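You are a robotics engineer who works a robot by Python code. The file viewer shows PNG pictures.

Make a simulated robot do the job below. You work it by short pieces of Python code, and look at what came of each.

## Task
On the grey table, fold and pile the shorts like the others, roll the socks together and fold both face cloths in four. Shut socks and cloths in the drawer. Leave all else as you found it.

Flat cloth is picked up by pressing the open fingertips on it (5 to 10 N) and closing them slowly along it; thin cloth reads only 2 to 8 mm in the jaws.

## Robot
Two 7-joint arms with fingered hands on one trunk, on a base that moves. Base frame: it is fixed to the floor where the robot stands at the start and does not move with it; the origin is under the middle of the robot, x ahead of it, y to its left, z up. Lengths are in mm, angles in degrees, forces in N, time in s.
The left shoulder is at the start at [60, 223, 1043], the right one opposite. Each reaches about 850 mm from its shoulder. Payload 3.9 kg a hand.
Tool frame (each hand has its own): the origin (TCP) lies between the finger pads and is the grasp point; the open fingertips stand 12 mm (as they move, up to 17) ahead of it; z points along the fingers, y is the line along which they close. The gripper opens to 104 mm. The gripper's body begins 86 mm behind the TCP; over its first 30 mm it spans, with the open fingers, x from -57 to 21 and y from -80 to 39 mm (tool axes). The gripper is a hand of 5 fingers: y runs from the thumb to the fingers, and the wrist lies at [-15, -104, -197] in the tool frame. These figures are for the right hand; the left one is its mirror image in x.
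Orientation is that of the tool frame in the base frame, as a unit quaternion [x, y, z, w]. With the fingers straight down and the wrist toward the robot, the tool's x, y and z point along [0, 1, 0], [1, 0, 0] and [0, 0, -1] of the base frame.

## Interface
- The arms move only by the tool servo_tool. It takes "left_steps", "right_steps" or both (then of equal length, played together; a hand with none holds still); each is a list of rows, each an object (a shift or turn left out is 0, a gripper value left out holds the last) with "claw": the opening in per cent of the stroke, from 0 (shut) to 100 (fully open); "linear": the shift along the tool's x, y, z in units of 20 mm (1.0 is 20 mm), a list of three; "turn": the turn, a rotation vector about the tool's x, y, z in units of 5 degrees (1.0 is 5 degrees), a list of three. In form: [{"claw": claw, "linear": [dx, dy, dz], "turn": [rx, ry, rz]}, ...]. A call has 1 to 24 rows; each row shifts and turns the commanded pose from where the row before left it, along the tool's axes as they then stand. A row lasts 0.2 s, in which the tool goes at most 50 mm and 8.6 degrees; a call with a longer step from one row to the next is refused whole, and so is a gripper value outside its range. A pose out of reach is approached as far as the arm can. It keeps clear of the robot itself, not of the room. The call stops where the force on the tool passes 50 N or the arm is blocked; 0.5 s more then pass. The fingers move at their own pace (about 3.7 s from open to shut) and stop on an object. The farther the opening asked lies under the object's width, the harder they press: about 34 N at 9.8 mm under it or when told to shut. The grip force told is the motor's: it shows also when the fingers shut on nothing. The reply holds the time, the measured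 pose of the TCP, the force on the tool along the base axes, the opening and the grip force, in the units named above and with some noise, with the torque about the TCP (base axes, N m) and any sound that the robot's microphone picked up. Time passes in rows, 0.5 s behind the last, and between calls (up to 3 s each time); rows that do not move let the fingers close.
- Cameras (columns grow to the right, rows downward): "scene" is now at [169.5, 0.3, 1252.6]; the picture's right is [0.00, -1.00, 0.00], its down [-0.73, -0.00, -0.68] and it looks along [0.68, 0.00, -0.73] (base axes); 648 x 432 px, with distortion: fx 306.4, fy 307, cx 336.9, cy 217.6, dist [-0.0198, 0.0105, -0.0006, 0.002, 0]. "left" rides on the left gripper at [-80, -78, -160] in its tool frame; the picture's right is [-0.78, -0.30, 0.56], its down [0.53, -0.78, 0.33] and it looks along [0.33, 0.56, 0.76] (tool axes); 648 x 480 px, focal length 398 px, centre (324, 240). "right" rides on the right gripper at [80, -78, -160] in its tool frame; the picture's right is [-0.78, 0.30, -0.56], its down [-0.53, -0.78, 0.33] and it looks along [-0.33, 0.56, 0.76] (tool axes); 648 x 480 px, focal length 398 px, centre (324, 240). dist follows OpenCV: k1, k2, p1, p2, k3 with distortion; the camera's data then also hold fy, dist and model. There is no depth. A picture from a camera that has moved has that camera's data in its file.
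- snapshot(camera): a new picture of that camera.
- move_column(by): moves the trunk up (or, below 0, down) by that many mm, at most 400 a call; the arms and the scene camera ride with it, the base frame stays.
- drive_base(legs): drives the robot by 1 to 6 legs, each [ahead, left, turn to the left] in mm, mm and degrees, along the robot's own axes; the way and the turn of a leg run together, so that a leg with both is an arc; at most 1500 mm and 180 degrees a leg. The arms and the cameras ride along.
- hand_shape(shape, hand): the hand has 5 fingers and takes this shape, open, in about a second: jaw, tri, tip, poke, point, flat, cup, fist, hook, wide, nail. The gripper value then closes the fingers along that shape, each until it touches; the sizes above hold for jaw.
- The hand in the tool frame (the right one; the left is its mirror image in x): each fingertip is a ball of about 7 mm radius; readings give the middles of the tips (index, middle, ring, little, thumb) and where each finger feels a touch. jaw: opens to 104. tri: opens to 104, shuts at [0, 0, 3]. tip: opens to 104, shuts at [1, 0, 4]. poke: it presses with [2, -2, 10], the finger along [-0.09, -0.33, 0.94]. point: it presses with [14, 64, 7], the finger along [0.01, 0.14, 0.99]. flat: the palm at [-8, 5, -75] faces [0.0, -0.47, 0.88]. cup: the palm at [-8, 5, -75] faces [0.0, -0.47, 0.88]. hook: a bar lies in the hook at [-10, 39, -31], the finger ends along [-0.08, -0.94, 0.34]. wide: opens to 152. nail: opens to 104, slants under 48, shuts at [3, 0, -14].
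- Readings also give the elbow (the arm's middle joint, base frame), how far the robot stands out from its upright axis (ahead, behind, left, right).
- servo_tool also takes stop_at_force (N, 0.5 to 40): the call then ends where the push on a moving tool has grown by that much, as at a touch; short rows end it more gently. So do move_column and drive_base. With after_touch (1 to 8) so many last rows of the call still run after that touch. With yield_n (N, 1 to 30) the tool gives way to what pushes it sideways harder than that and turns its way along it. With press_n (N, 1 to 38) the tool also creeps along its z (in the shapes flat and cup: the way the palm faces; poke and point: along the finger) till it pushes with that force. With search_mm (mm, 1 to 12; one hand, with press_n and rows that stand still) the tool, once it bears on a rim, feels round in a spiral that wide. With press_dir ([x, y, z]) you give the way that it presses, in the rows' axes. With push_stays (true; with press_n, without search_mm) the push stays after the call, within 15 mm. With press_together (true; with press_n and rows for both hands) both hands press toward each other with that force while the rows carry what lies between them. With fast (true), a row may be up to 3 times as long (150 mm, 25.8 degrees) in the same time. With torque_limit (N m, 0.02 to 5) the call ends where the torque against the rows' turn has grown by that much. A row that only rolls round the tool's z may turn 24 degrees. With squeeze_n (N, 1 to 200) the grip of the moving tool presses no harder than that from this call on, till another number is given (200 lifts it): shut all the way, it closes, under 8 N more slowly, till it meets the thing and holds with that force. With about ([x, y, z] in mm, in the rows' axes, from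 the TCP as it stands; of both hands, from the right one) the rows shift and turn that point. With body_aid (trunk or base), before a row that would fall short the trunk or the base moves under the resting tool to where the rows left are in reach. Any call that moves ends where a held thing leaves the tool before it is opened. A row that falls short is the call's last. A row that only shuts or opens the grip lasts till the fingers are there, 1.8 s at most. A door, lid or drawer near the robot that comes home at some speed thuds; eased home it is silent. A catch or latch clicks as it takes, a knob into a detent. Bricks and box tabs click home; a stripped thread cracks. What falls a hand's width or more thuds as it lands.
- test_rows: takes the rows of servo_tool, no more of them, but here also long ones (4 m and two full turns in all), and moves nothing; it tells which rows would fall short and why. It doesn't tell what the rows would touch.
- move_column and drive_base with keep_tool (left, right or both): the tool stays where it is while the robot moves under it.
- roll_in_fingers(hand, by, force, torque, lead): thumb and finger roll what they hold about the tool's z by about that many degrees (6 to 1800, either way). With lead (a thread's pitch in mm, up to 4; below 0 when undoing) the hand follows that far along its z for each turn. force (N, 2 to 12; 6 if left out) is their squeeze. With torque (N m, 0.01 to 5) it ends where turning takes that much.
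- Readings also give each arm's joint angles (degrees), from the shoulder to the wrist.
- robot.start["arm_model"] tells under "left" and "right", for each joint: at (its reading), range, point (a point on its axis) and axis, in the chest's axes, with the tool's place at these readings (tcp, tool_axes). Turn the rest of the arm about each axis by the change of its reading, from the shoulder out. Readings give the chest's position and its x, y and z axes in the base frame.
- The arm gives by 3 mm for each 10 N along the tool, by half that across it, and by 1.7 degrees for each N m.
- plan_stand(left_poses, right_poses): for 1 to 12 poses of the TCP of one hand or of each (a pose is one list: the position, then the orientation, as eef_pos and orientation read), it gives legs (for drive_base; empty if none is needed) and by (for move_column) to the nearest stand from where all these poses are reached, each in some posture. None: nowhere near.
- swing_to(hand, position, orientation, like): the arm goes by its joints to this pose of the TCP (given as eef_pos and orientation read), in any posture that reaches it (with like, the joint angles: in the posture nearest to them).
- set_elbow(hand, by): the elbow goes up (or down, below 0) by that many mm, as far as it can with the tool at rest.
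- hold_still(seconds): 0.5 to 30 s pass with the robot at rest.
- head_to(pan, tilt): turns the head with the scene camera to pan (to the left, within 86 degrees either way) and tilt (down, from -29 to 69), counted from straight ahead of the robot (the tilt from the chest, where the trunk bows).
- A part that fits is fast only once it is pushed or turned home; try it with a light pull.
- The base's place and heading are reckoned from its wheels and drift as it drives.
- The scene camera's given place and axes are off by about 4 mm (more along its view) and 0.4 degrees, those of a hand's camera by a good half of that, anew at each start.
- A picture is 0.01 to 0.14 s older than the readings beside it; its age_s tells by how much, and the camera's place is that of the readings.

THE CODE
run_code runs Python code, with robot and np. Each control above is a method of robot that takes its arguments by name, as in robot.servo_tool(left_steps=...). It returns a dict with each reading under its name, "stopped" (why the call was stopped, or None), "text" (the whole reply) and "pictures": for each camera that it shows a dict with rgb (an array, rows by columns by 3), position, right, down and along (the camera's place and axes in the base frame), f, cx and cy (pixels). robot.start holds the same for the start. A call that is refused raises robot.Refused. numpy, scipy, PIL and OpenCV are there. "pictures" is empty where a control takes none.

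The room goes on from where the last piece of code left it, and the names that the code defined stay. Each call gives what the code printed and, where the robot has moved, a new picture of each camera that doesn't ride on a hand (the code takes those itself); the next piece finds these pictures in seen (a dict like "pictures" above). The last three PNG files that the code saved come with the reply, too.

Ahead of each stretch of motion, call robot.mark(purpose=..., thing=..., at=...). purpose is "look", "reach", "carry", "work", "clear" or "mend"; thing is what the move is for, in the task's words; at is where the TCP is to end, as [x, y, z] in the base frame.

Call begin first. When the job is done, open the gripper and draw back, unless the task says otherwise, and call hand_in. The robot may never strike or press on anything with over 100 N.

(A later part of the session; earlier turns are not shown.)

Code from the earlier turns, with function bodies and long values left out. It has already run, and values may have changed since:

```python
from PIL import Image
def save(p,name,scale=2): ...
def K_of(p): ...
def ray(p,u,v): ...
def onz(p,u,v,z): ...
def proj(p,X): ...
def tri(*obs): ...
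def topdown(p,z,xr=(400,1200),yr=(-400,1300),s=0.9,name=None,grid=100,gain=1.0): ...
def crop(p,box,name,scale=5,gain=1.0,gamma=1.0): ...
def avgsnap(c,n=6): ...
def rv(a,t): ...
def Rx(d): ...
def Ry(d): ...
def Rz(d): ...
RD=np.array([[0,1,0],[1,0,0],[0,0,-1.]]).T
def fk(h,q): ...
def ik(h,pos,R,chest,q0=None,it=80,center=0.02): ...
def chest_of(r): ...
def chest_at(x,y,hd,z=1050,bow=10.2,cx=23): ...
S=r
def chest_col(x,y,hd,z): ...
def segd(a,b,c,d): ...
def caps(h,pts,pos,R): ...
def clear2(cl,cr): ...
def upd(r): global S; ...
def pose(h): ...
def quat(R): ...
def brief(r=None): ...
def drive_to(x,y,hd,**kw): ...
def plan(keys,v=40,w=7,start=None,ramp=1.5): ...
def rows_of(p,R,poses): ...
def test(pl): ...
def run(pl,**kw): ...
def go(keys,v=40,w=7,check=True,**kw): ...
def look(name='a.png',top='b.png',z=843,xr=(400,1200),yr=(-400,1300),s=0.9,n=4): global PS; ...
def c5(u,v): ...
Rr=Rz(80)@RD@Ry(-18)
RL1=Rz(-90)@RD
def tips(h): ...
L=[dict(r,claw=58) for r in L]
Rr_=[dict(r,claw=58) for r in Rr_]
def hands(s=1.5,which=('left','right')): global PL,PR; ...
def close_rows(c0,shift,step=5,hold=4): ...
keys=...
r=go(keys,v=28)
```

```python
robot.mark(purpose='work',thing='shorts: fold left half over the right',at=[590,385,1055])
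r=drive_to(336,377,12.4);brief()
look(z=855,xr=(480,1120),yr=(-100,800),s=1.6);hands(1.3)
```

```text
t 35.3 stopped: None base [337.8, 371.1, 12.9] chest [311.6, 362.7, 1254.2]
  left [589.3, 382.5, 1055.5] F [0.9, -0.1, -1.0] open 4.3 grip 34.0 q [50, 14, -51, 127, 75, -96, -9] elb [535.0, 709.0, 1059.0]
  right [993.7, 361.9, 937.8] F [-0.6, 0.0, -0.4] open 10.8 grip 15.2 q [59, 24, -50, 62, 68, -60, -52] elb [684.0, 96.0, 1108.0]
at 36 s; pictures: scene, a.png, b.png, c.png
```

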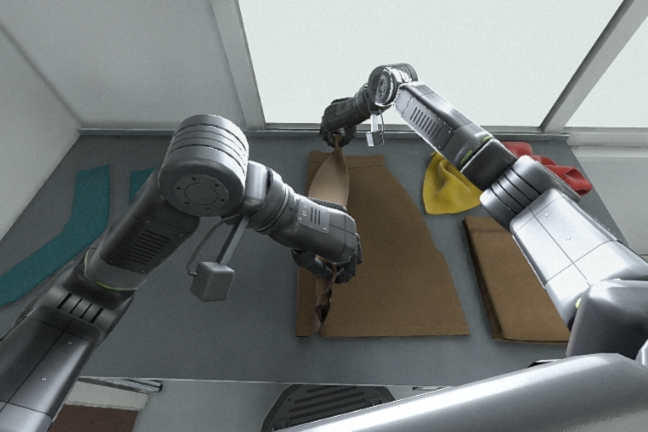

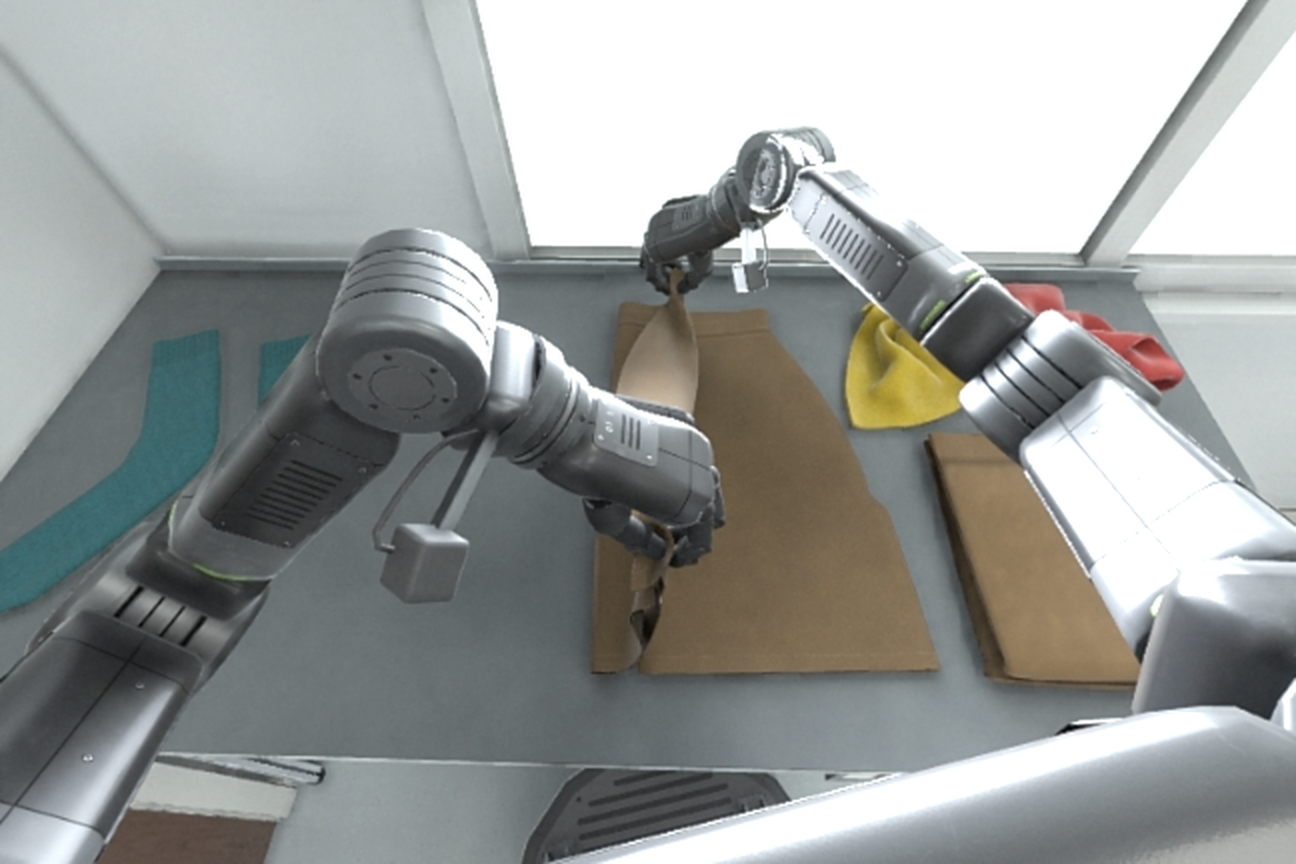

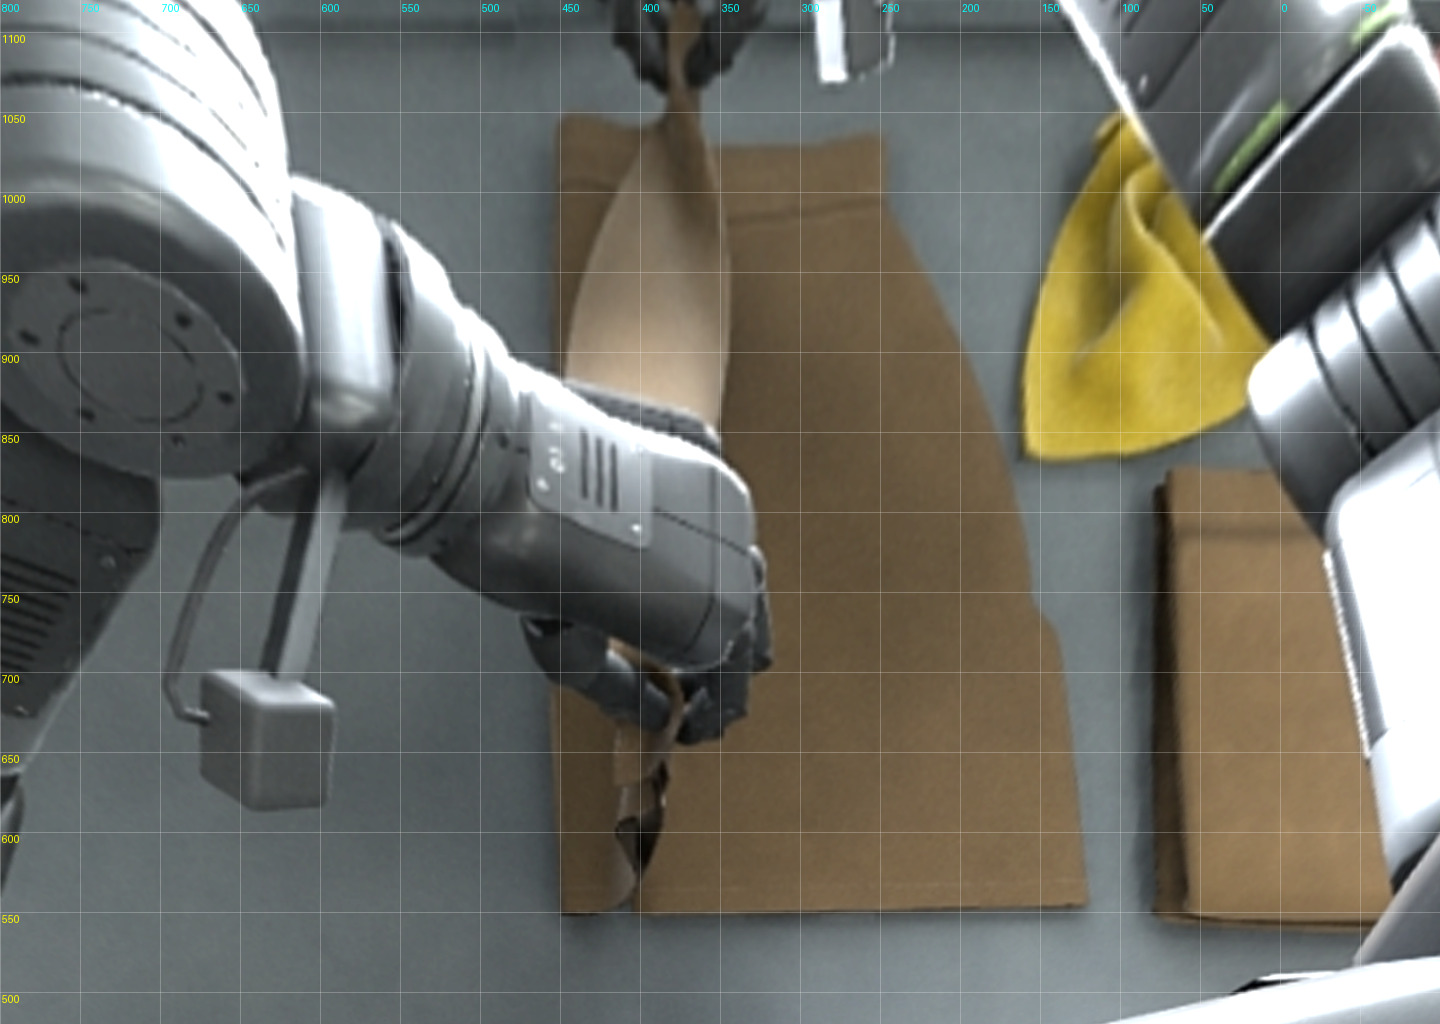

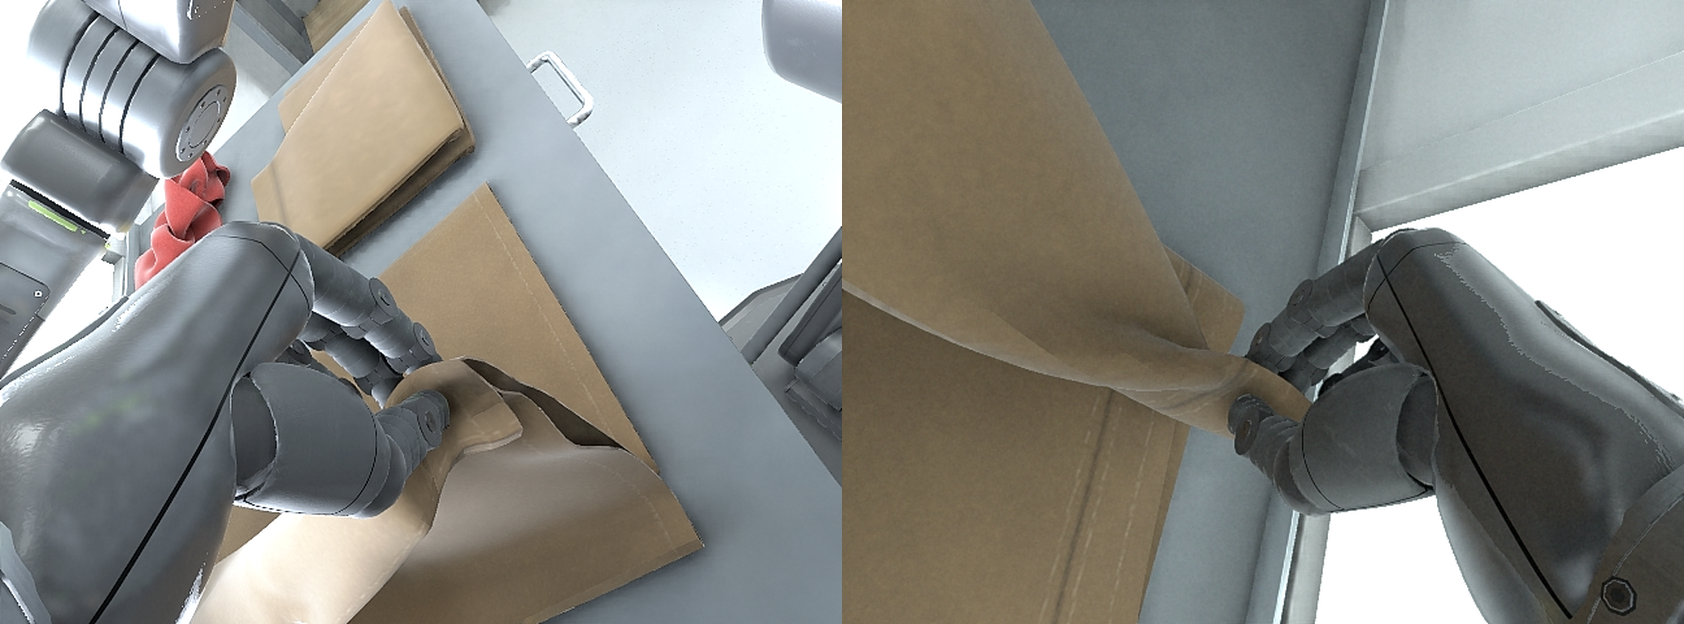

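```python
robot.mark(purpose='work',thing='shorts: fold left half over the right',at=[592,178,884])
def keysfor(tl,tr):
    return {'left':[([591,300,1015],Rx(tl*0.3)@RL1),([592,222,940],Rx(tl*0.7)@RL1),([593,178,884],Rx(tl)@RL1)],
            'right':[([993,345,926],Rx(tr*0.3)@Rr),([994,323,905],Rx(tr*0.7)@Rr),([995,306,886],Rx(tr)@Rr)]}
for tl,tr in ((20,20),(10,20),(0,20),(0,10)):
    pl=plan(keysfor(tl,tr),v=28);t=test(pl);print(tl,tr,t)
    c=chest_of(S);k=keysfor(tl,tr)
    ql,el,ptl=ik('left',*k['left'][-1],c,S['left_joint angles'],center=0);qr,er,ptr=ik('right',*k['right'][-1],c,S['right_joint angles'],center=0)
    print('  ',ql.round(),qr.round(),round(clear2(caps('left',ptl,*k['left'][-1]),caps('right',ptr,*k['right'][-1]))))
    if not isinstance(t,dict): break
r=run(pl);brief()
look(z=858,xr=(480,1120),yr=(-100,800),s=1.6);hands(1.3)
```

```text
20 20 every row is in reach
   [ 56. -21. -90.  79.  57. -79.  -4.] [ 46.  29. -36.  55.  94. -52. -80.] 14
t 39.3 stopped: None base [337.8, 371.1, 12.9] chest [311.5, 362.7, 1253.4]
  left [592.7, 179.8, 884.0] F [1.9, -0.3, -0.5] open 3.2 grip 33.5 q [66, -22, -98, 80, 67, -70, 1] elb [593.0, 514.0, 1129.0]
  right [994.7, 307.2, 885.7] F [-0.6, -0.4, 0.0] open 11.2 grip 16.1 q [45, 29, -34, 56, 92, -52, -79] elb [641.0, 60.0, 1057.0]
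   left joints allow a turn about the tool's z of : [0.0, -20.0]
   right joints allow a turn about the tool's z of : [50.0, -40.0]
at 39 s; pictures: scene, a.png, b.png, c.png
```

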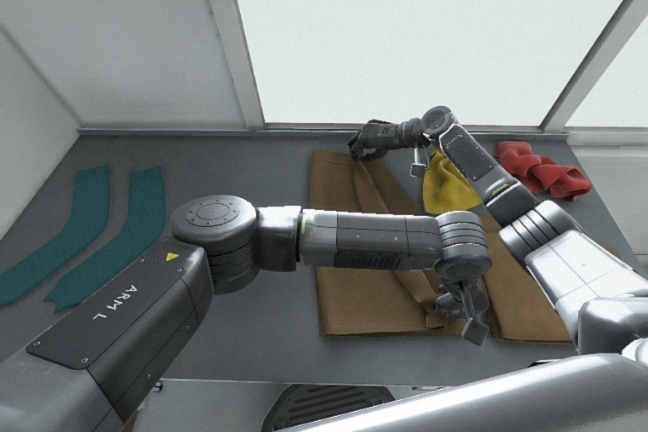

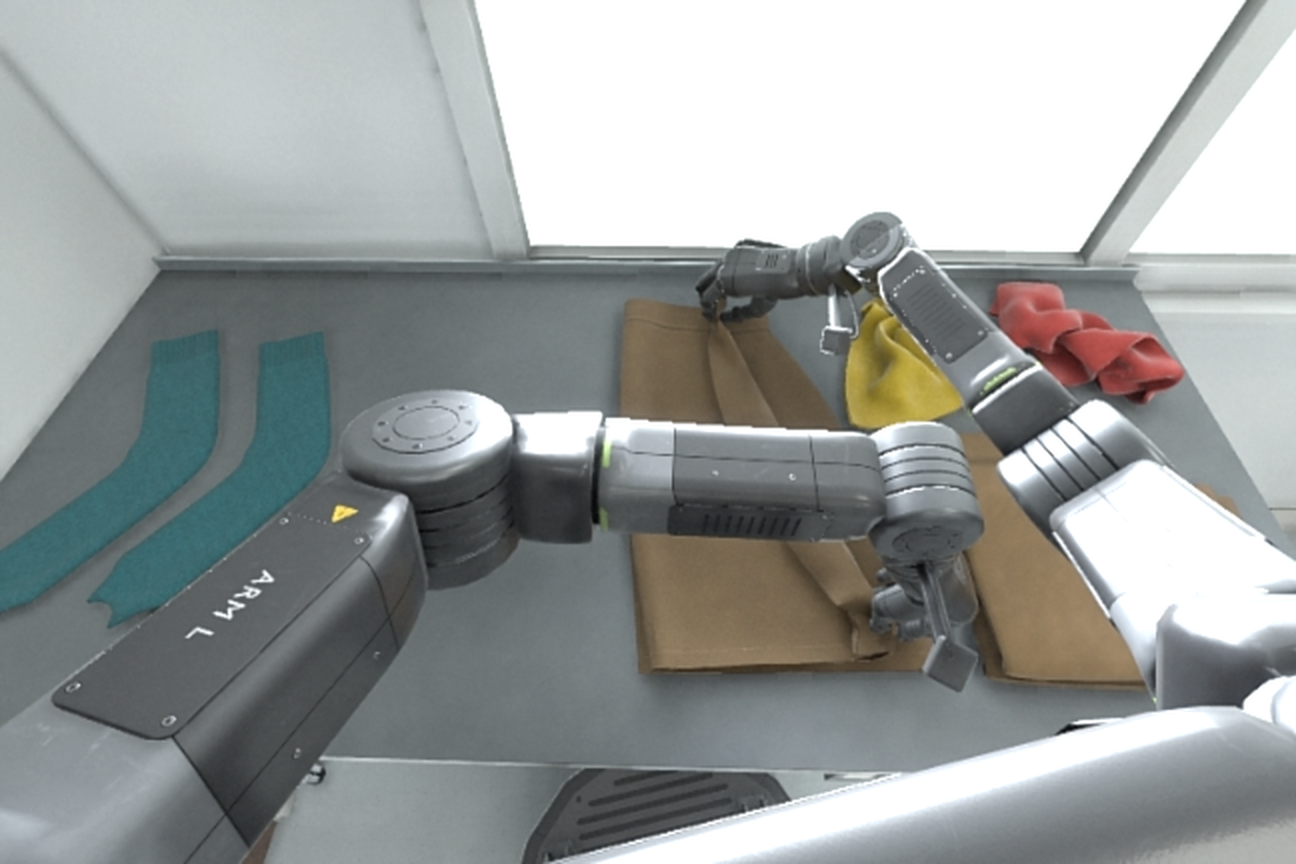

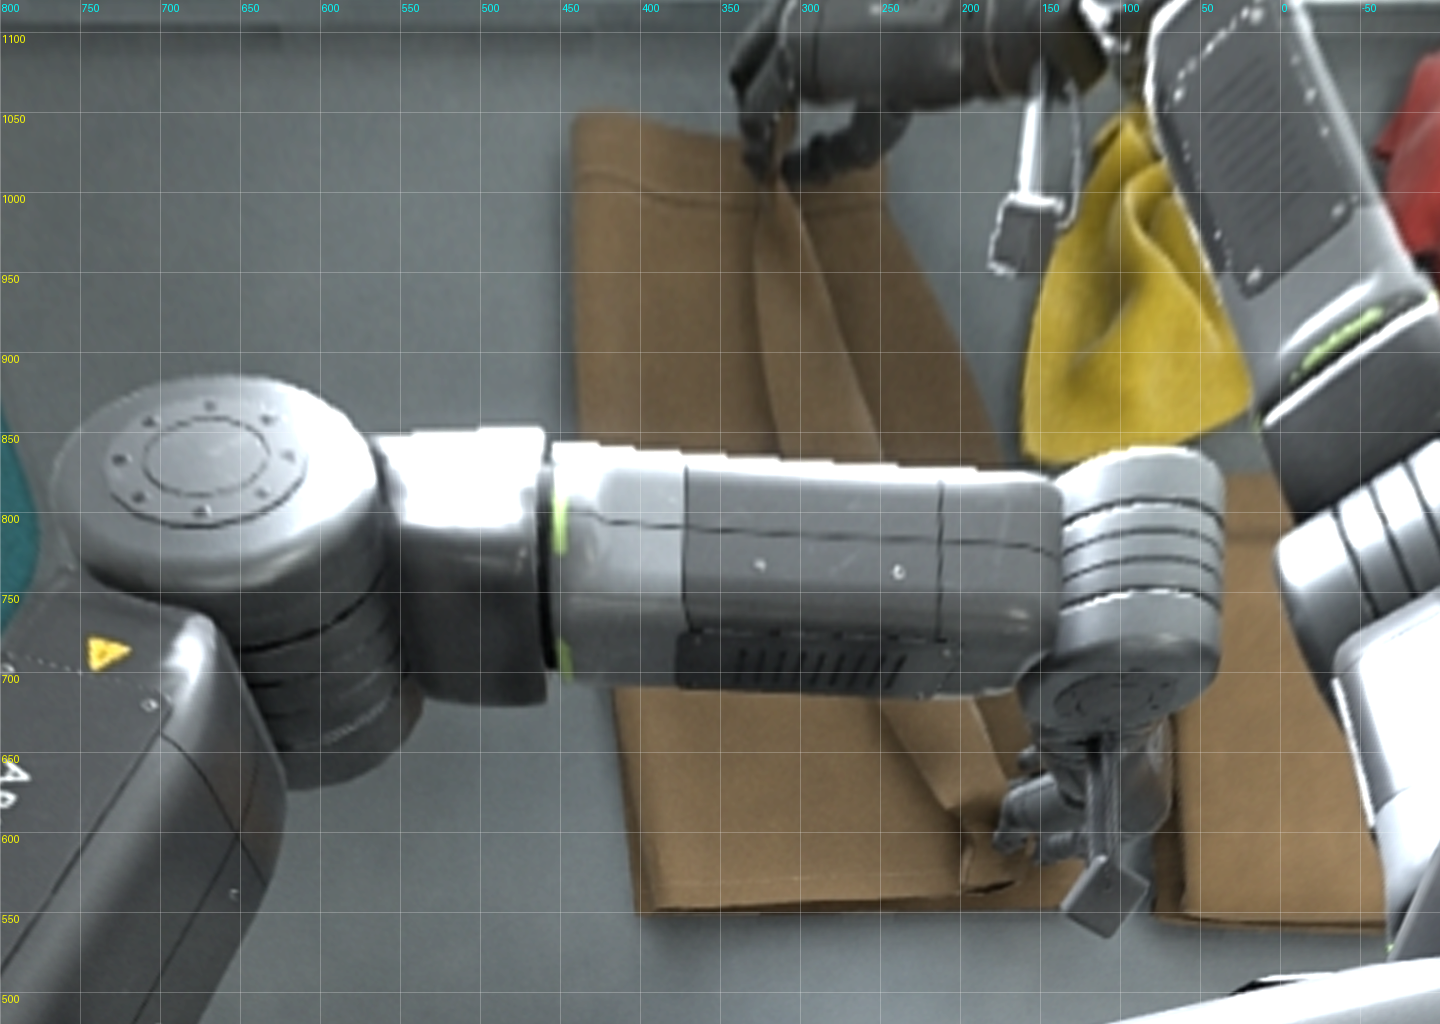

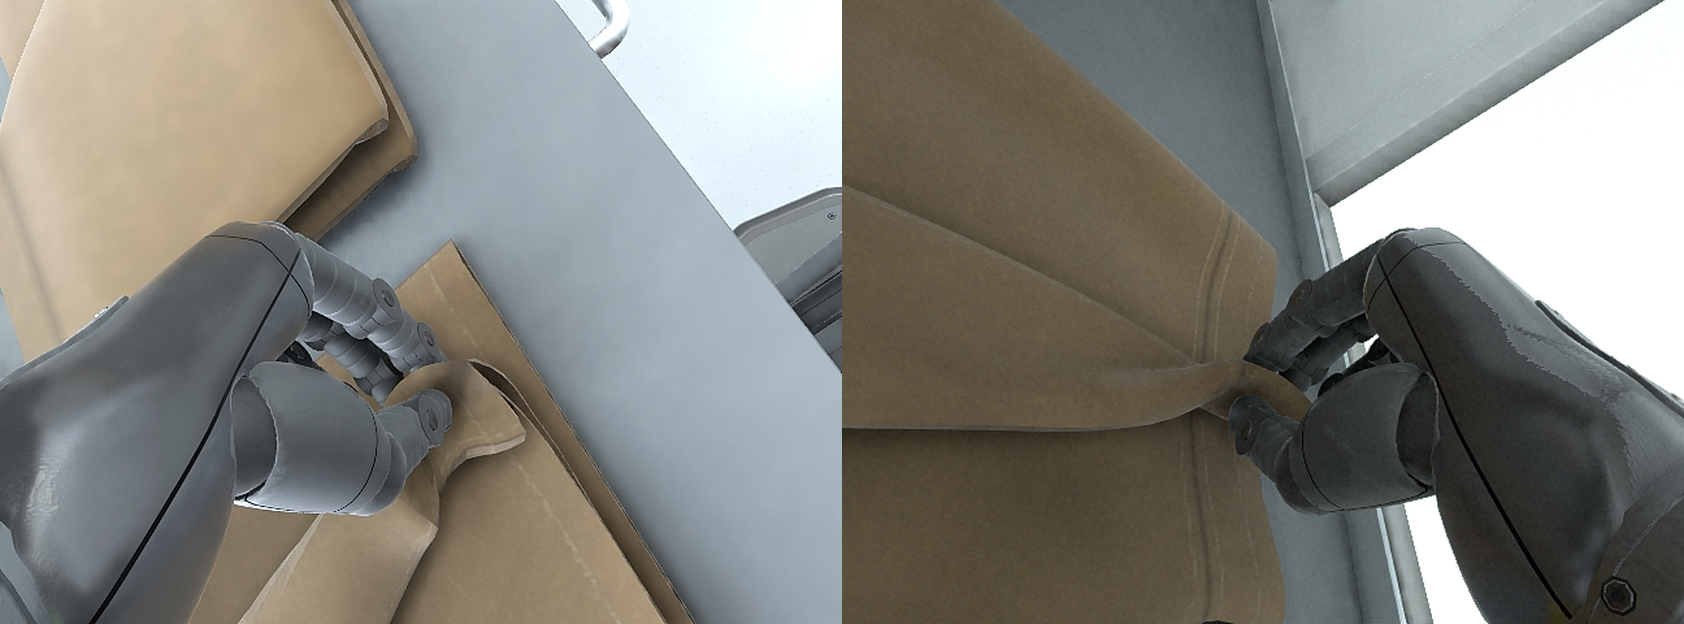

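```python
robot.mark(purpose='work',thing='shorts: let the edge down and brush it outward',at=[593,150,884])
keys={'left':[([593,168,884],Rx(12)@RL1,25),([593,152,882],Rx(0)@RL1,25)],'right':[([997,294,886],Rx(15)@Rr,25),([999,276,884],Rx(8)@Rr,25)]}
pl=plan(keys,v=4.5,w=3);print(len(pl['left']),test(pl))
r=run(pl);brief()
look(z=858,xr=(480,1120),yr=(-100,800),s=1.6,name=None);hands(1.3)
```

```text
9 every row is in reach
t 41.5 stopped: None base [337.8, 371.1, 12.9] chest [311.2, 362.5, 1254.2]
  left [593.2, 151.6, 882.0] F [0.1, -0.1, -0.3] open 26.6 grip 0.0 q [53, -13, -91, 87, 57, -58, -5] elb [566.0, 557.0, 1066.0]
  right [998.7, 275.8, 884.5] F [0.2, -0.1, 0.3] open 27.0 grip 0.1 q [49, 32, -41, 59, 82, -54, -71] elb [651.0, 48.0, 1077.0]
   left joints allow a turn about the tool's z of : [30.0, -40.0]
   right joints allow a turn about the tool's z of : [60.0, -40.0]
at 42 s; pictures: scene, b.png, c.png
```

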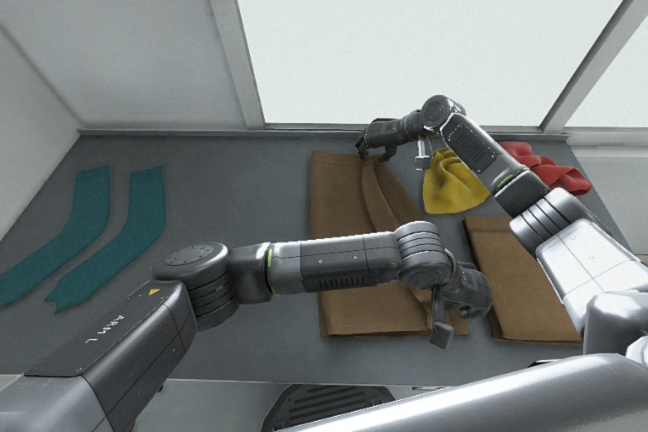

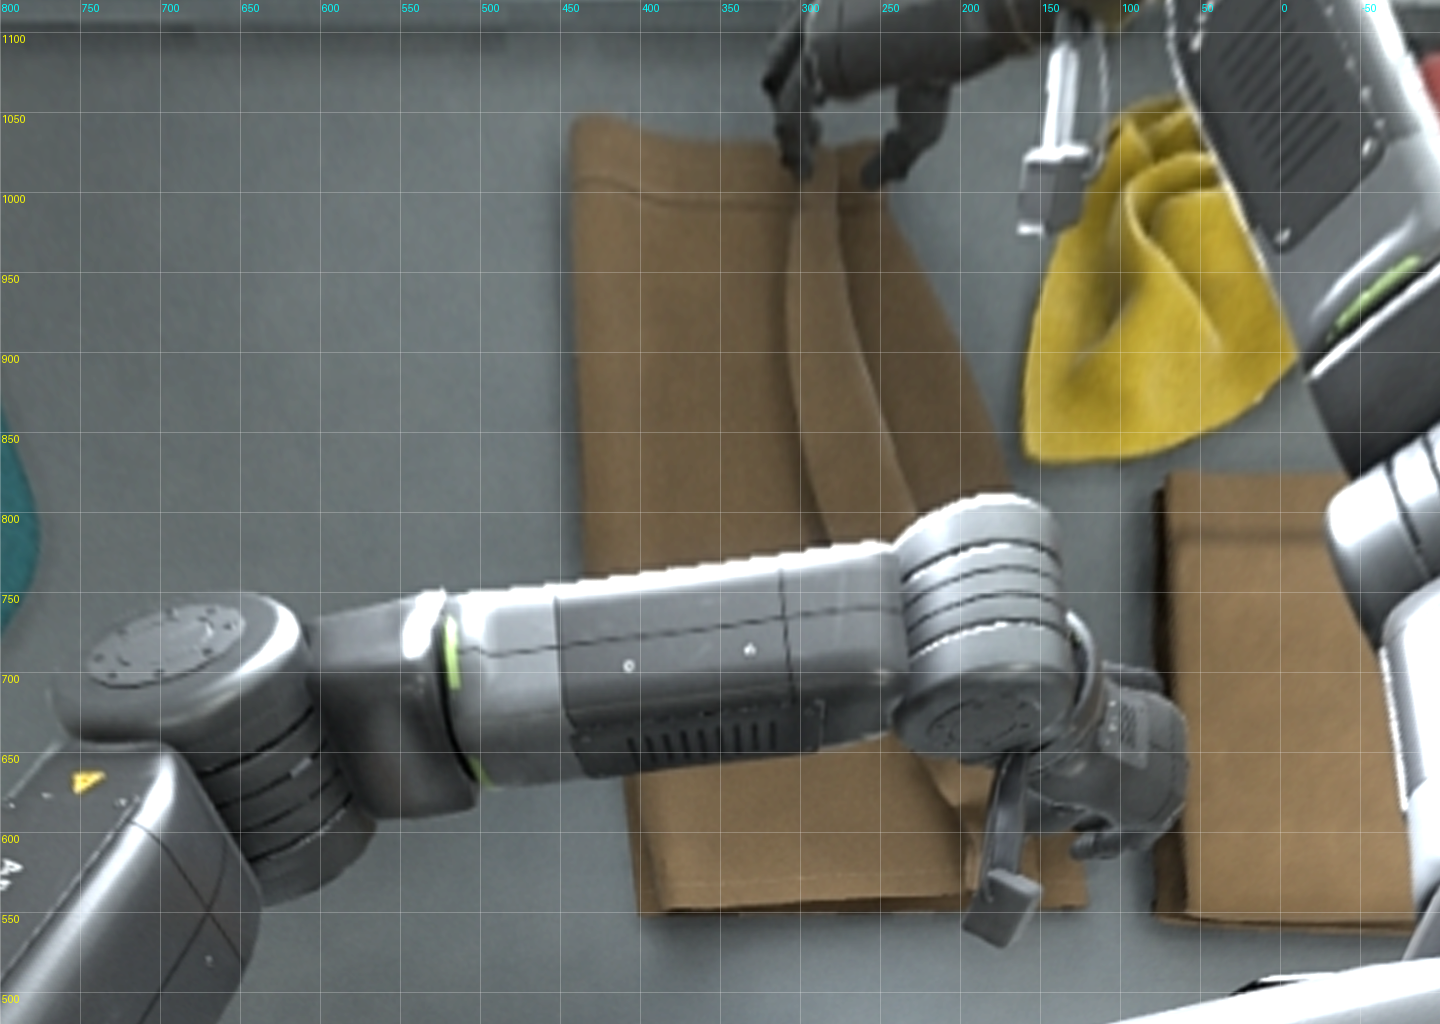

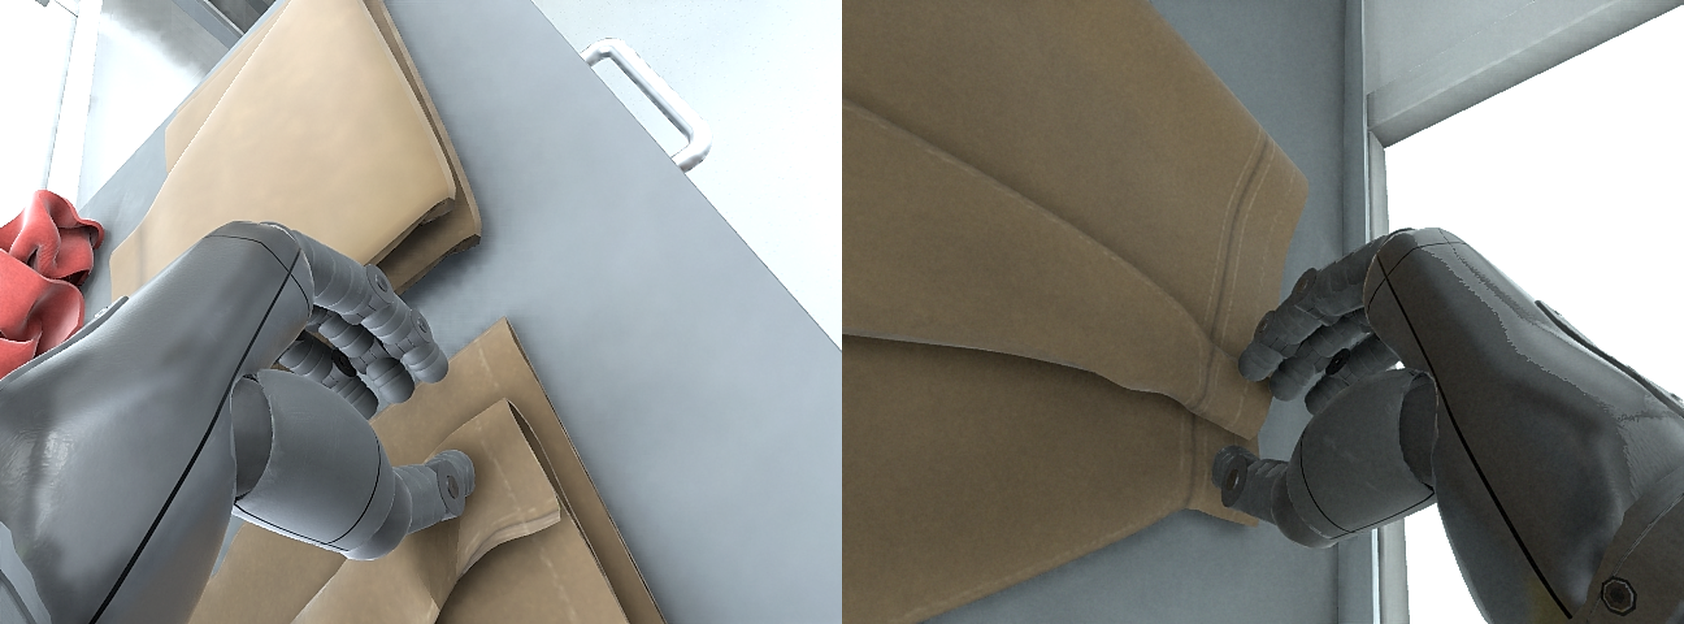

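```python
robot.mark(purpose='mend',thing='shorts: brush the turned-back edge flat',at=[593,110,876])
keys={'left':[([590,180,886],RL1,25),([588,184,877],RL1,25),([588,150,876],RL1,15),([588,110,875],RL1,4)],
      'right':[([999,284,886],Rx(4)@Rr,25),([999,288,879],Rr,25),([999,255,878],Rr,25),([999,218,877],Rr,25)]}
pl=plan(keys,v=[14,8,10,10],w=4);print(len(pl['left']),test(pl))
r=run(pl);brief()
look(z=858,xr=(480,1120),yr=(-100,800),s=1.6,name=None);hands(1.3)
```

```text
13 every row is in reach
t 43.5 stopped: stopped in row 9 (left hand): the held thing left the tool; the commanded pose is now the measured one base [337.8, 371.1, 12.9] chest [310.9, 361.9, 1254.8]
  left [587.3, 149.2, 876.1] F [0.0, -0.3, 0.5] open 15.5 grip 0.0 q [54, -12, -92, 87, 57, -56, -5] elb [566.0, 558.0, 1066.0]
  right [999.4, 255.1, 878.5] F [0.2, 0.6, 1.0] open 26.6 grip 0.1 q [50, 33, -44, 60, 76, -56, -68] elb [654.0, 44.0, 1085.0]
   left joints allow a turn about the tool's z of : [30.0, -40.0]
   right joints allow a turn about the tool's z of : [60.0, -40.0]
at 44 s; pictures: scene, b.png, c.png
```

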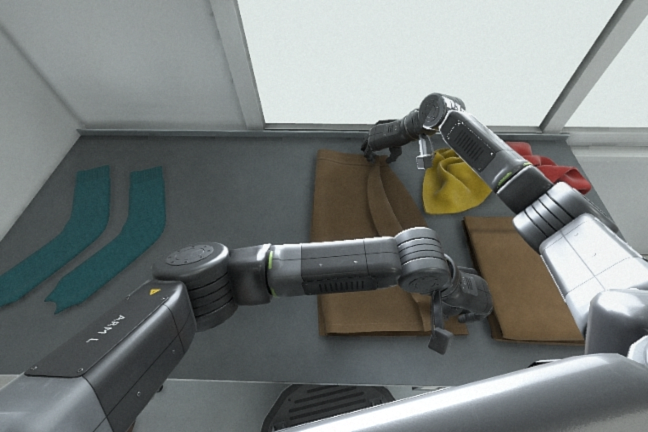

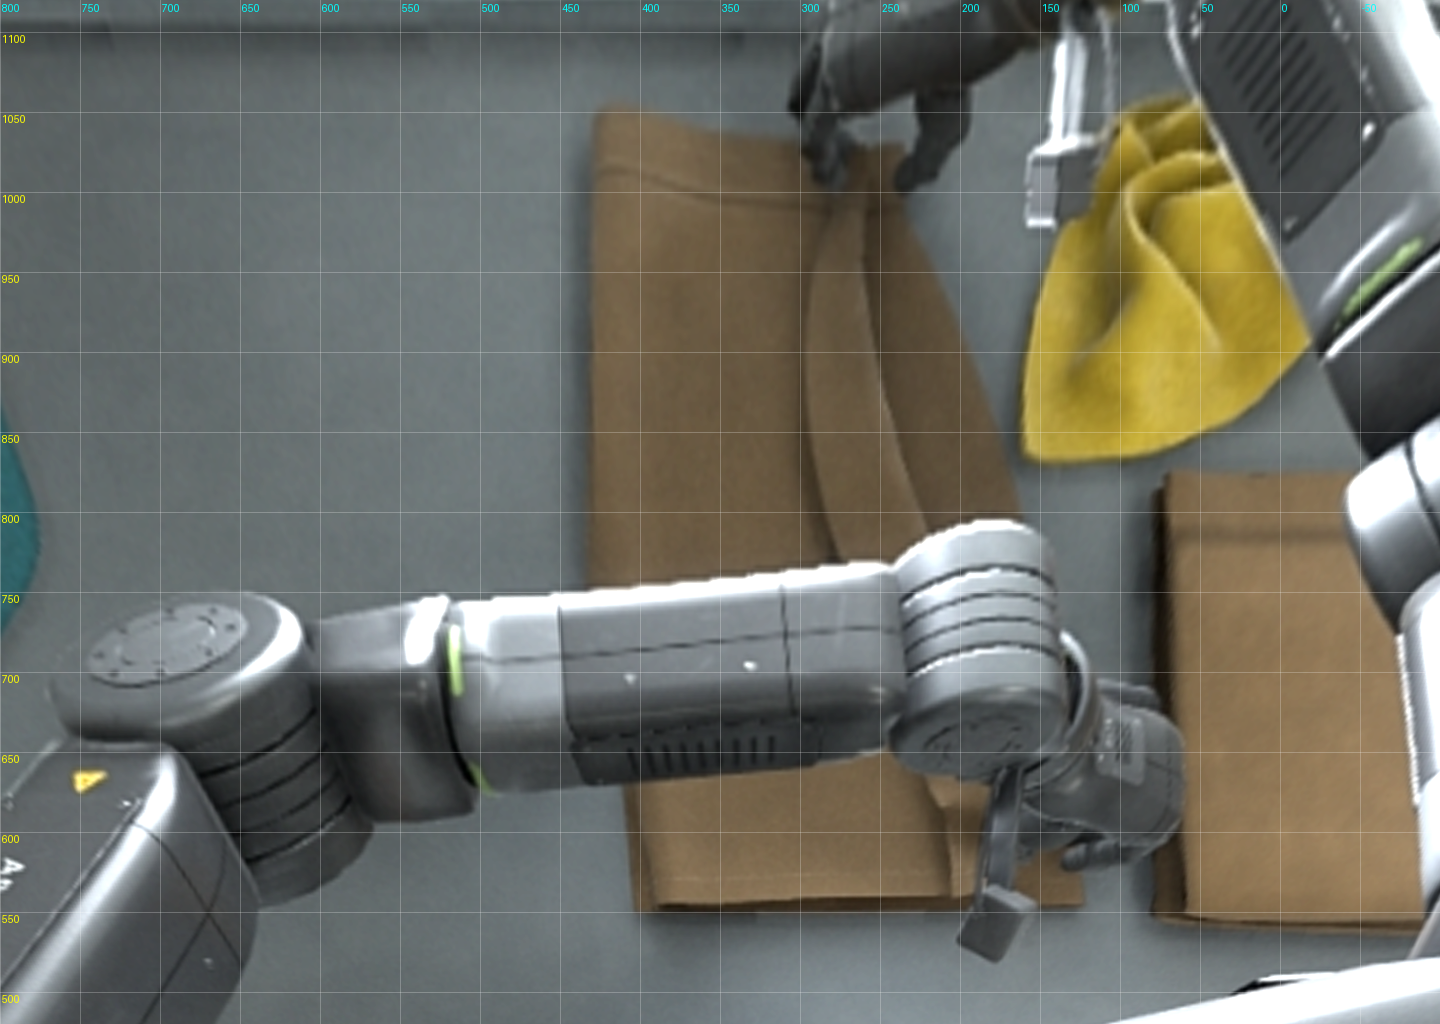

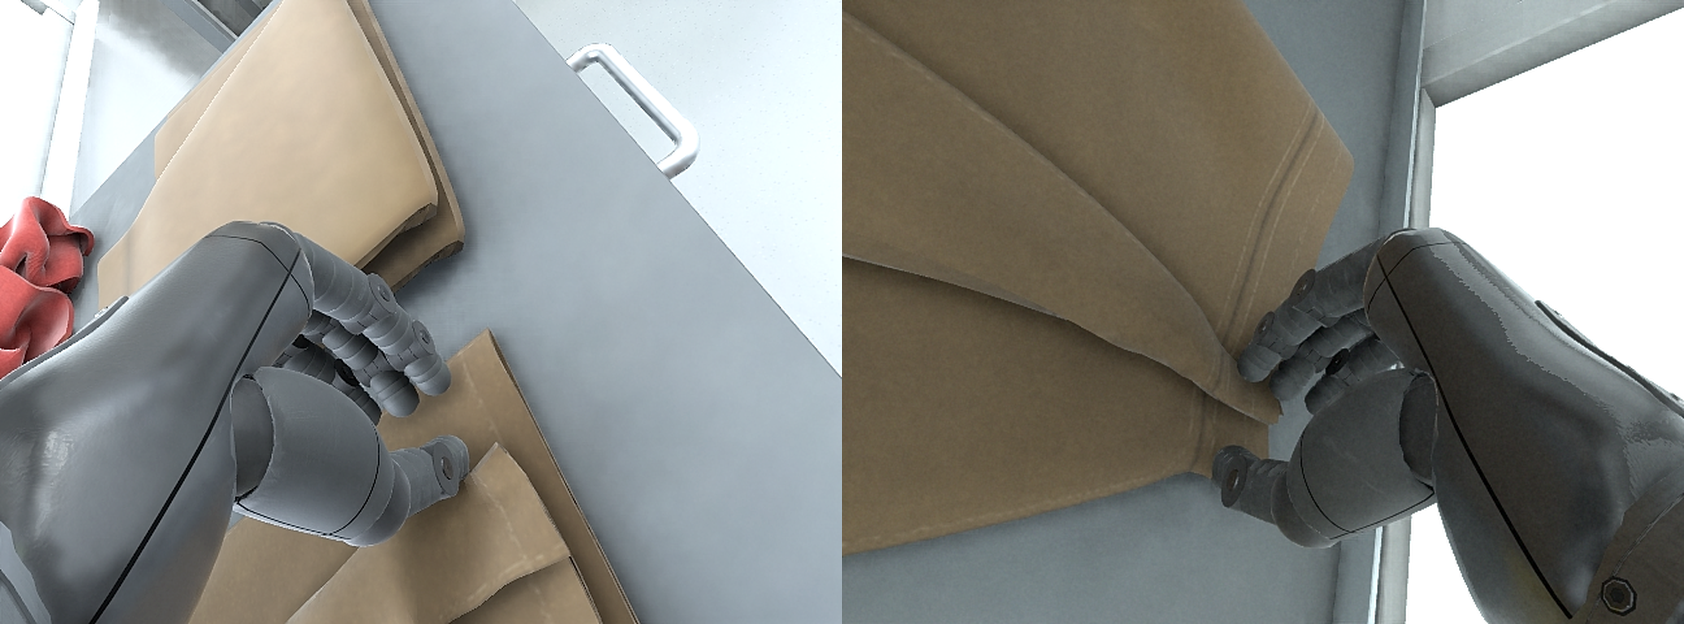

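```python
RR1=Rz(85)@RD
robot.mark(purpose='mend',thing='shorts: brush the turned-back edge flat',at=[885,281,882])
keys={'left':[([592,150,900],RL1,15),([620,185,912],RL1,0),([640,208,900],RL1,0),([642,211,884],RL1,0)],
      'right':[([997,236,890],Rr,25),([960,240,925],Rz(82)@RD@Ry(-10),0),([895,275,910],RR1,0),([887,281,886],RR1,0)]}
r=go(keys,v=[12,20,20,12],w=6);brief()
look(z=866,xr=(480,1120),yr=(-100,800),s=1.6,name=None);hands(1.3)
```

```text
t 46.8 stopped: None base [337.8, 371.1, 12.9] chest [311.3, 362.8, 1254.7]
  left [642.4, 211.3, 884.2] F [0.0, -0.1, 0.2] open 0.0 grip 33.8 q [56, -4, -87, 88, 65, -57, -15] elb [574.0, 609.0, 1076.0]
  right [887.1, 281.7, 886.0] F [0.1, 0.0, 0.2] open 0.0 grip 34.0 q [45, 37, -44, 76, 82, -70, -54] elb [634.0, 17.0, 1076.0]
   left joints allow a turn about the tool's z of : [50.0, -80.0]
   right joints allow a turn about the tool's z of : [120.0, -80.0]
at 53 s; pictures: scene, b.png, c.png
```

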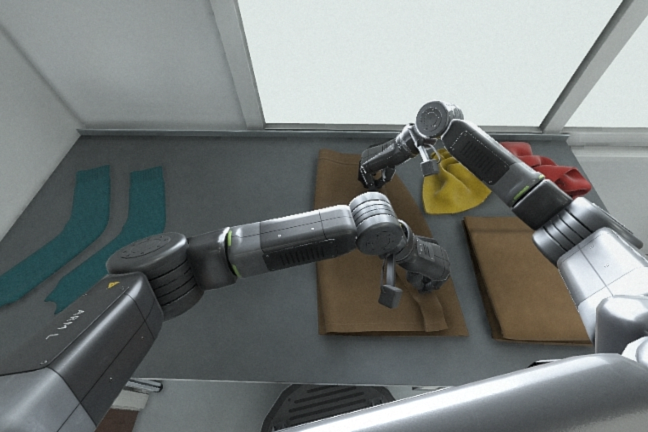

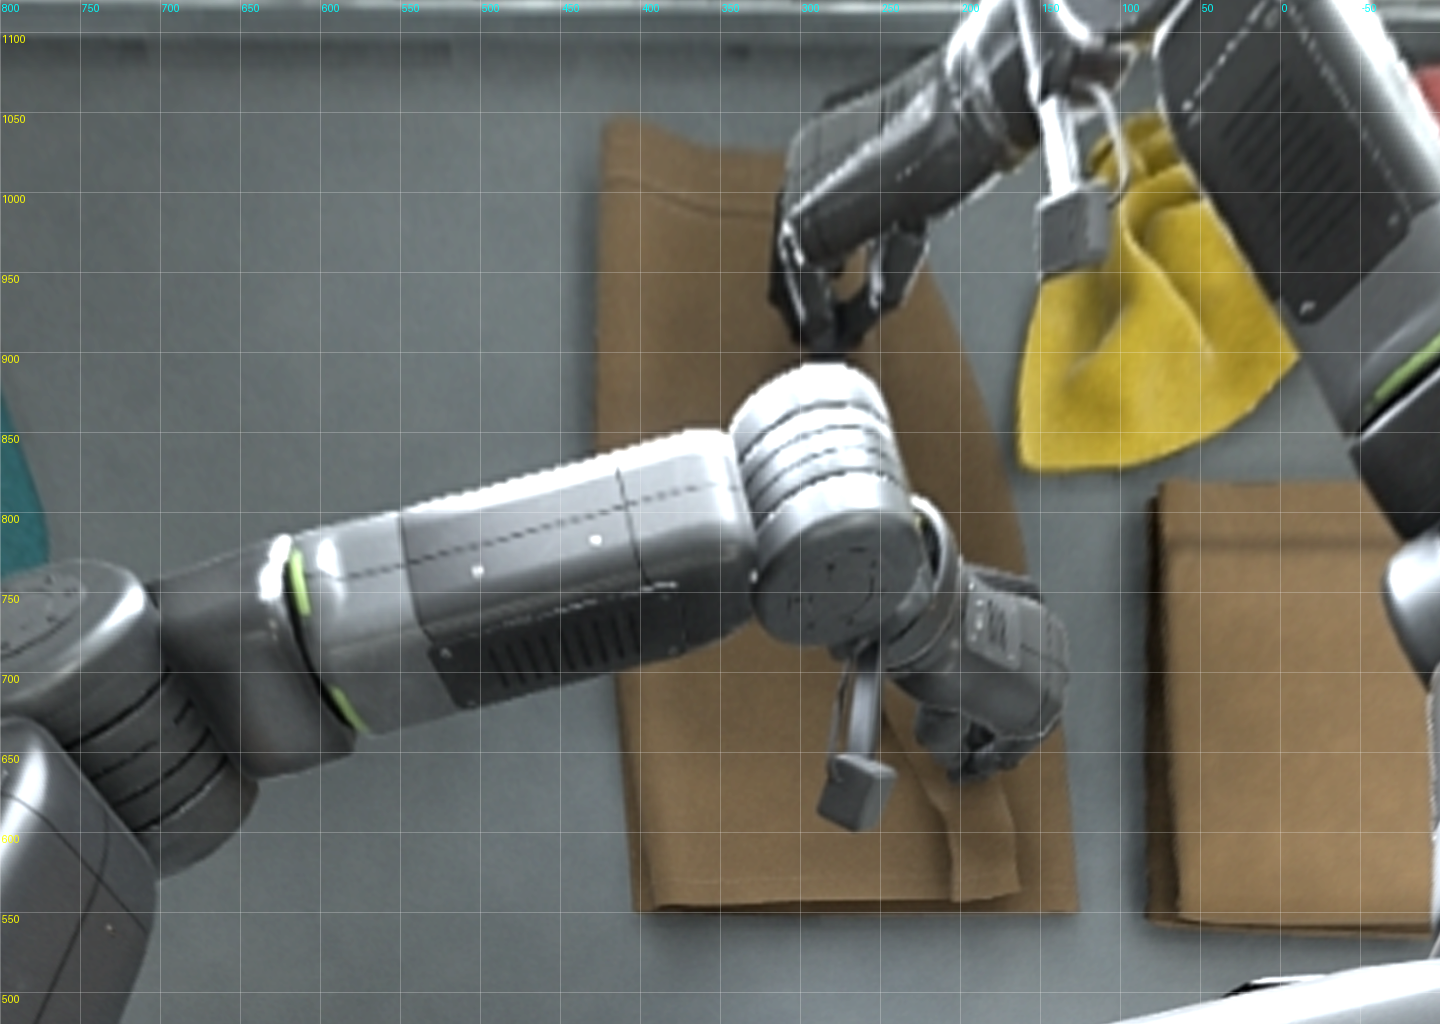

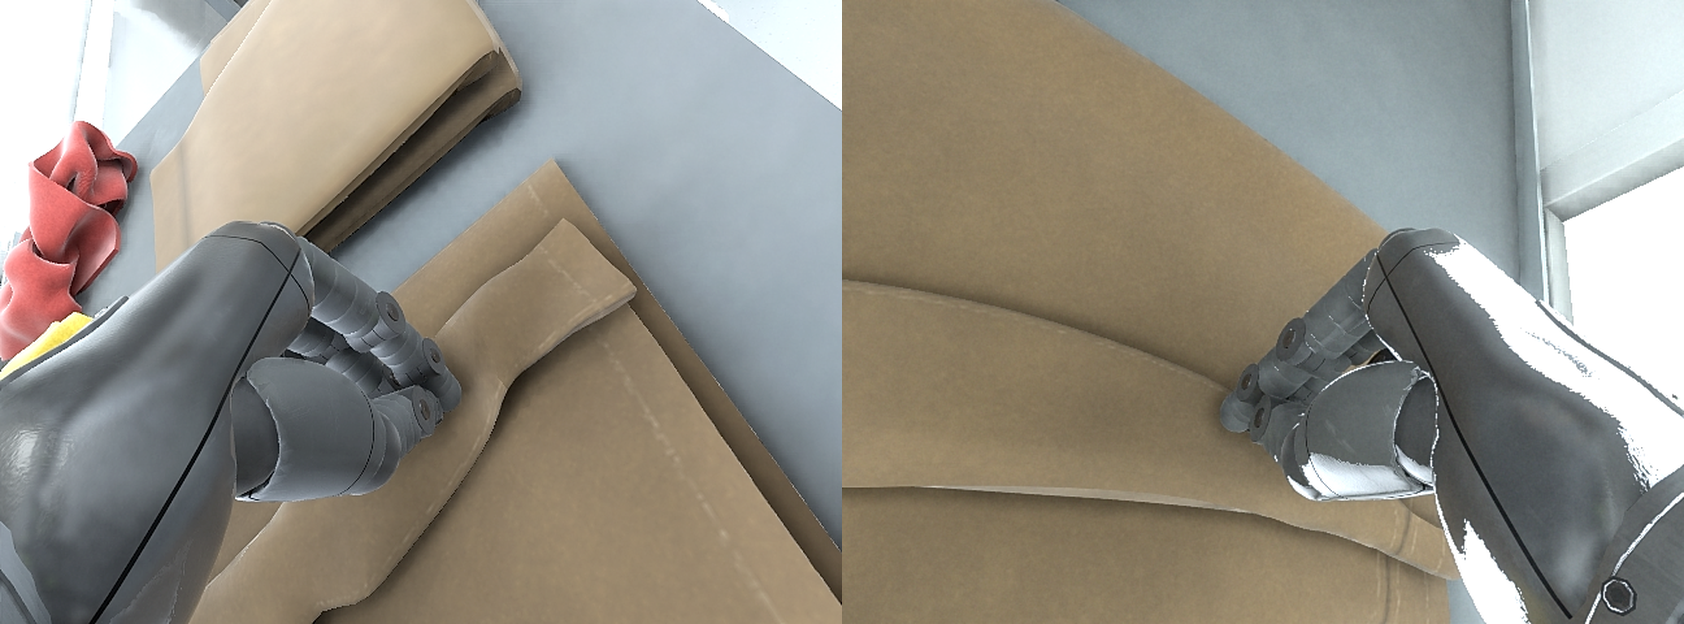

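```python
print(tips('left'),tips('right'))
robot.mark(purpose='mend',thing='shorts: brush the turned-back edge flat',at=[642,170,874])
L=[{'linear':[0,-0.25,0.15]},{'linear':[0,-0.25,0.1]}]+[{'linear':[0,0,0]}]*3+[{'linear':[0,0.42,0]}]*6
R_=[{'linear':[0,0,0.2]},{'linear':[0,0,0.1]}]+[{'linear':[0,0,0]}]*3+[{'linear':[0,-0.42,0]}]*6
r=upd(robot.servo_tool(left_steps=L,right_steps=R_,press_n=3));brief()
look(z=866,xr=(480,1120),yr=(-100,800),s=1.6,name=None);hands(1.3)
```

```text
[[634.3 204.3 880.3]
 [654.7 209.8 881.3]
 [669.4 210.4 883.5]
 [684.9 208.5 896.2]
 [643.  205.6 884.4]] [[880.8 283.1 882.1]
 [897.9 281.3 883.1]
 [914.5 279.7 885. ]
 [930.  280.1 899.1]
 [889.4 277.5 884.9]]
t 55.8 stopped: None base [337.8, 371.2, 12.9] chest [310.4, 362.4, 1254.7]
  left [642.1, 171.1, 872.3] F [0.3, 1.5, 3.1] open 0.0 grip 34.2 q [55, -11, -88, 80, 64, -56, -16] elb [571.0, 568.0, 1072.0]
  right [882.7, 231.5, 873.2] F [0.3, 1.0, 2.8] open 0.0 grip 34.2 q [42, 42, -41, 75, 86, -71, -60] elb [616.0, -10.0, 1076.0]
   left joints allow a turn about the tool's z of : [30.0, -60.0]
   right joints allow a turn about the tool's z of : [120.0, -110.0]
at 61 s; pictures: scene, b.png, c.png
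```

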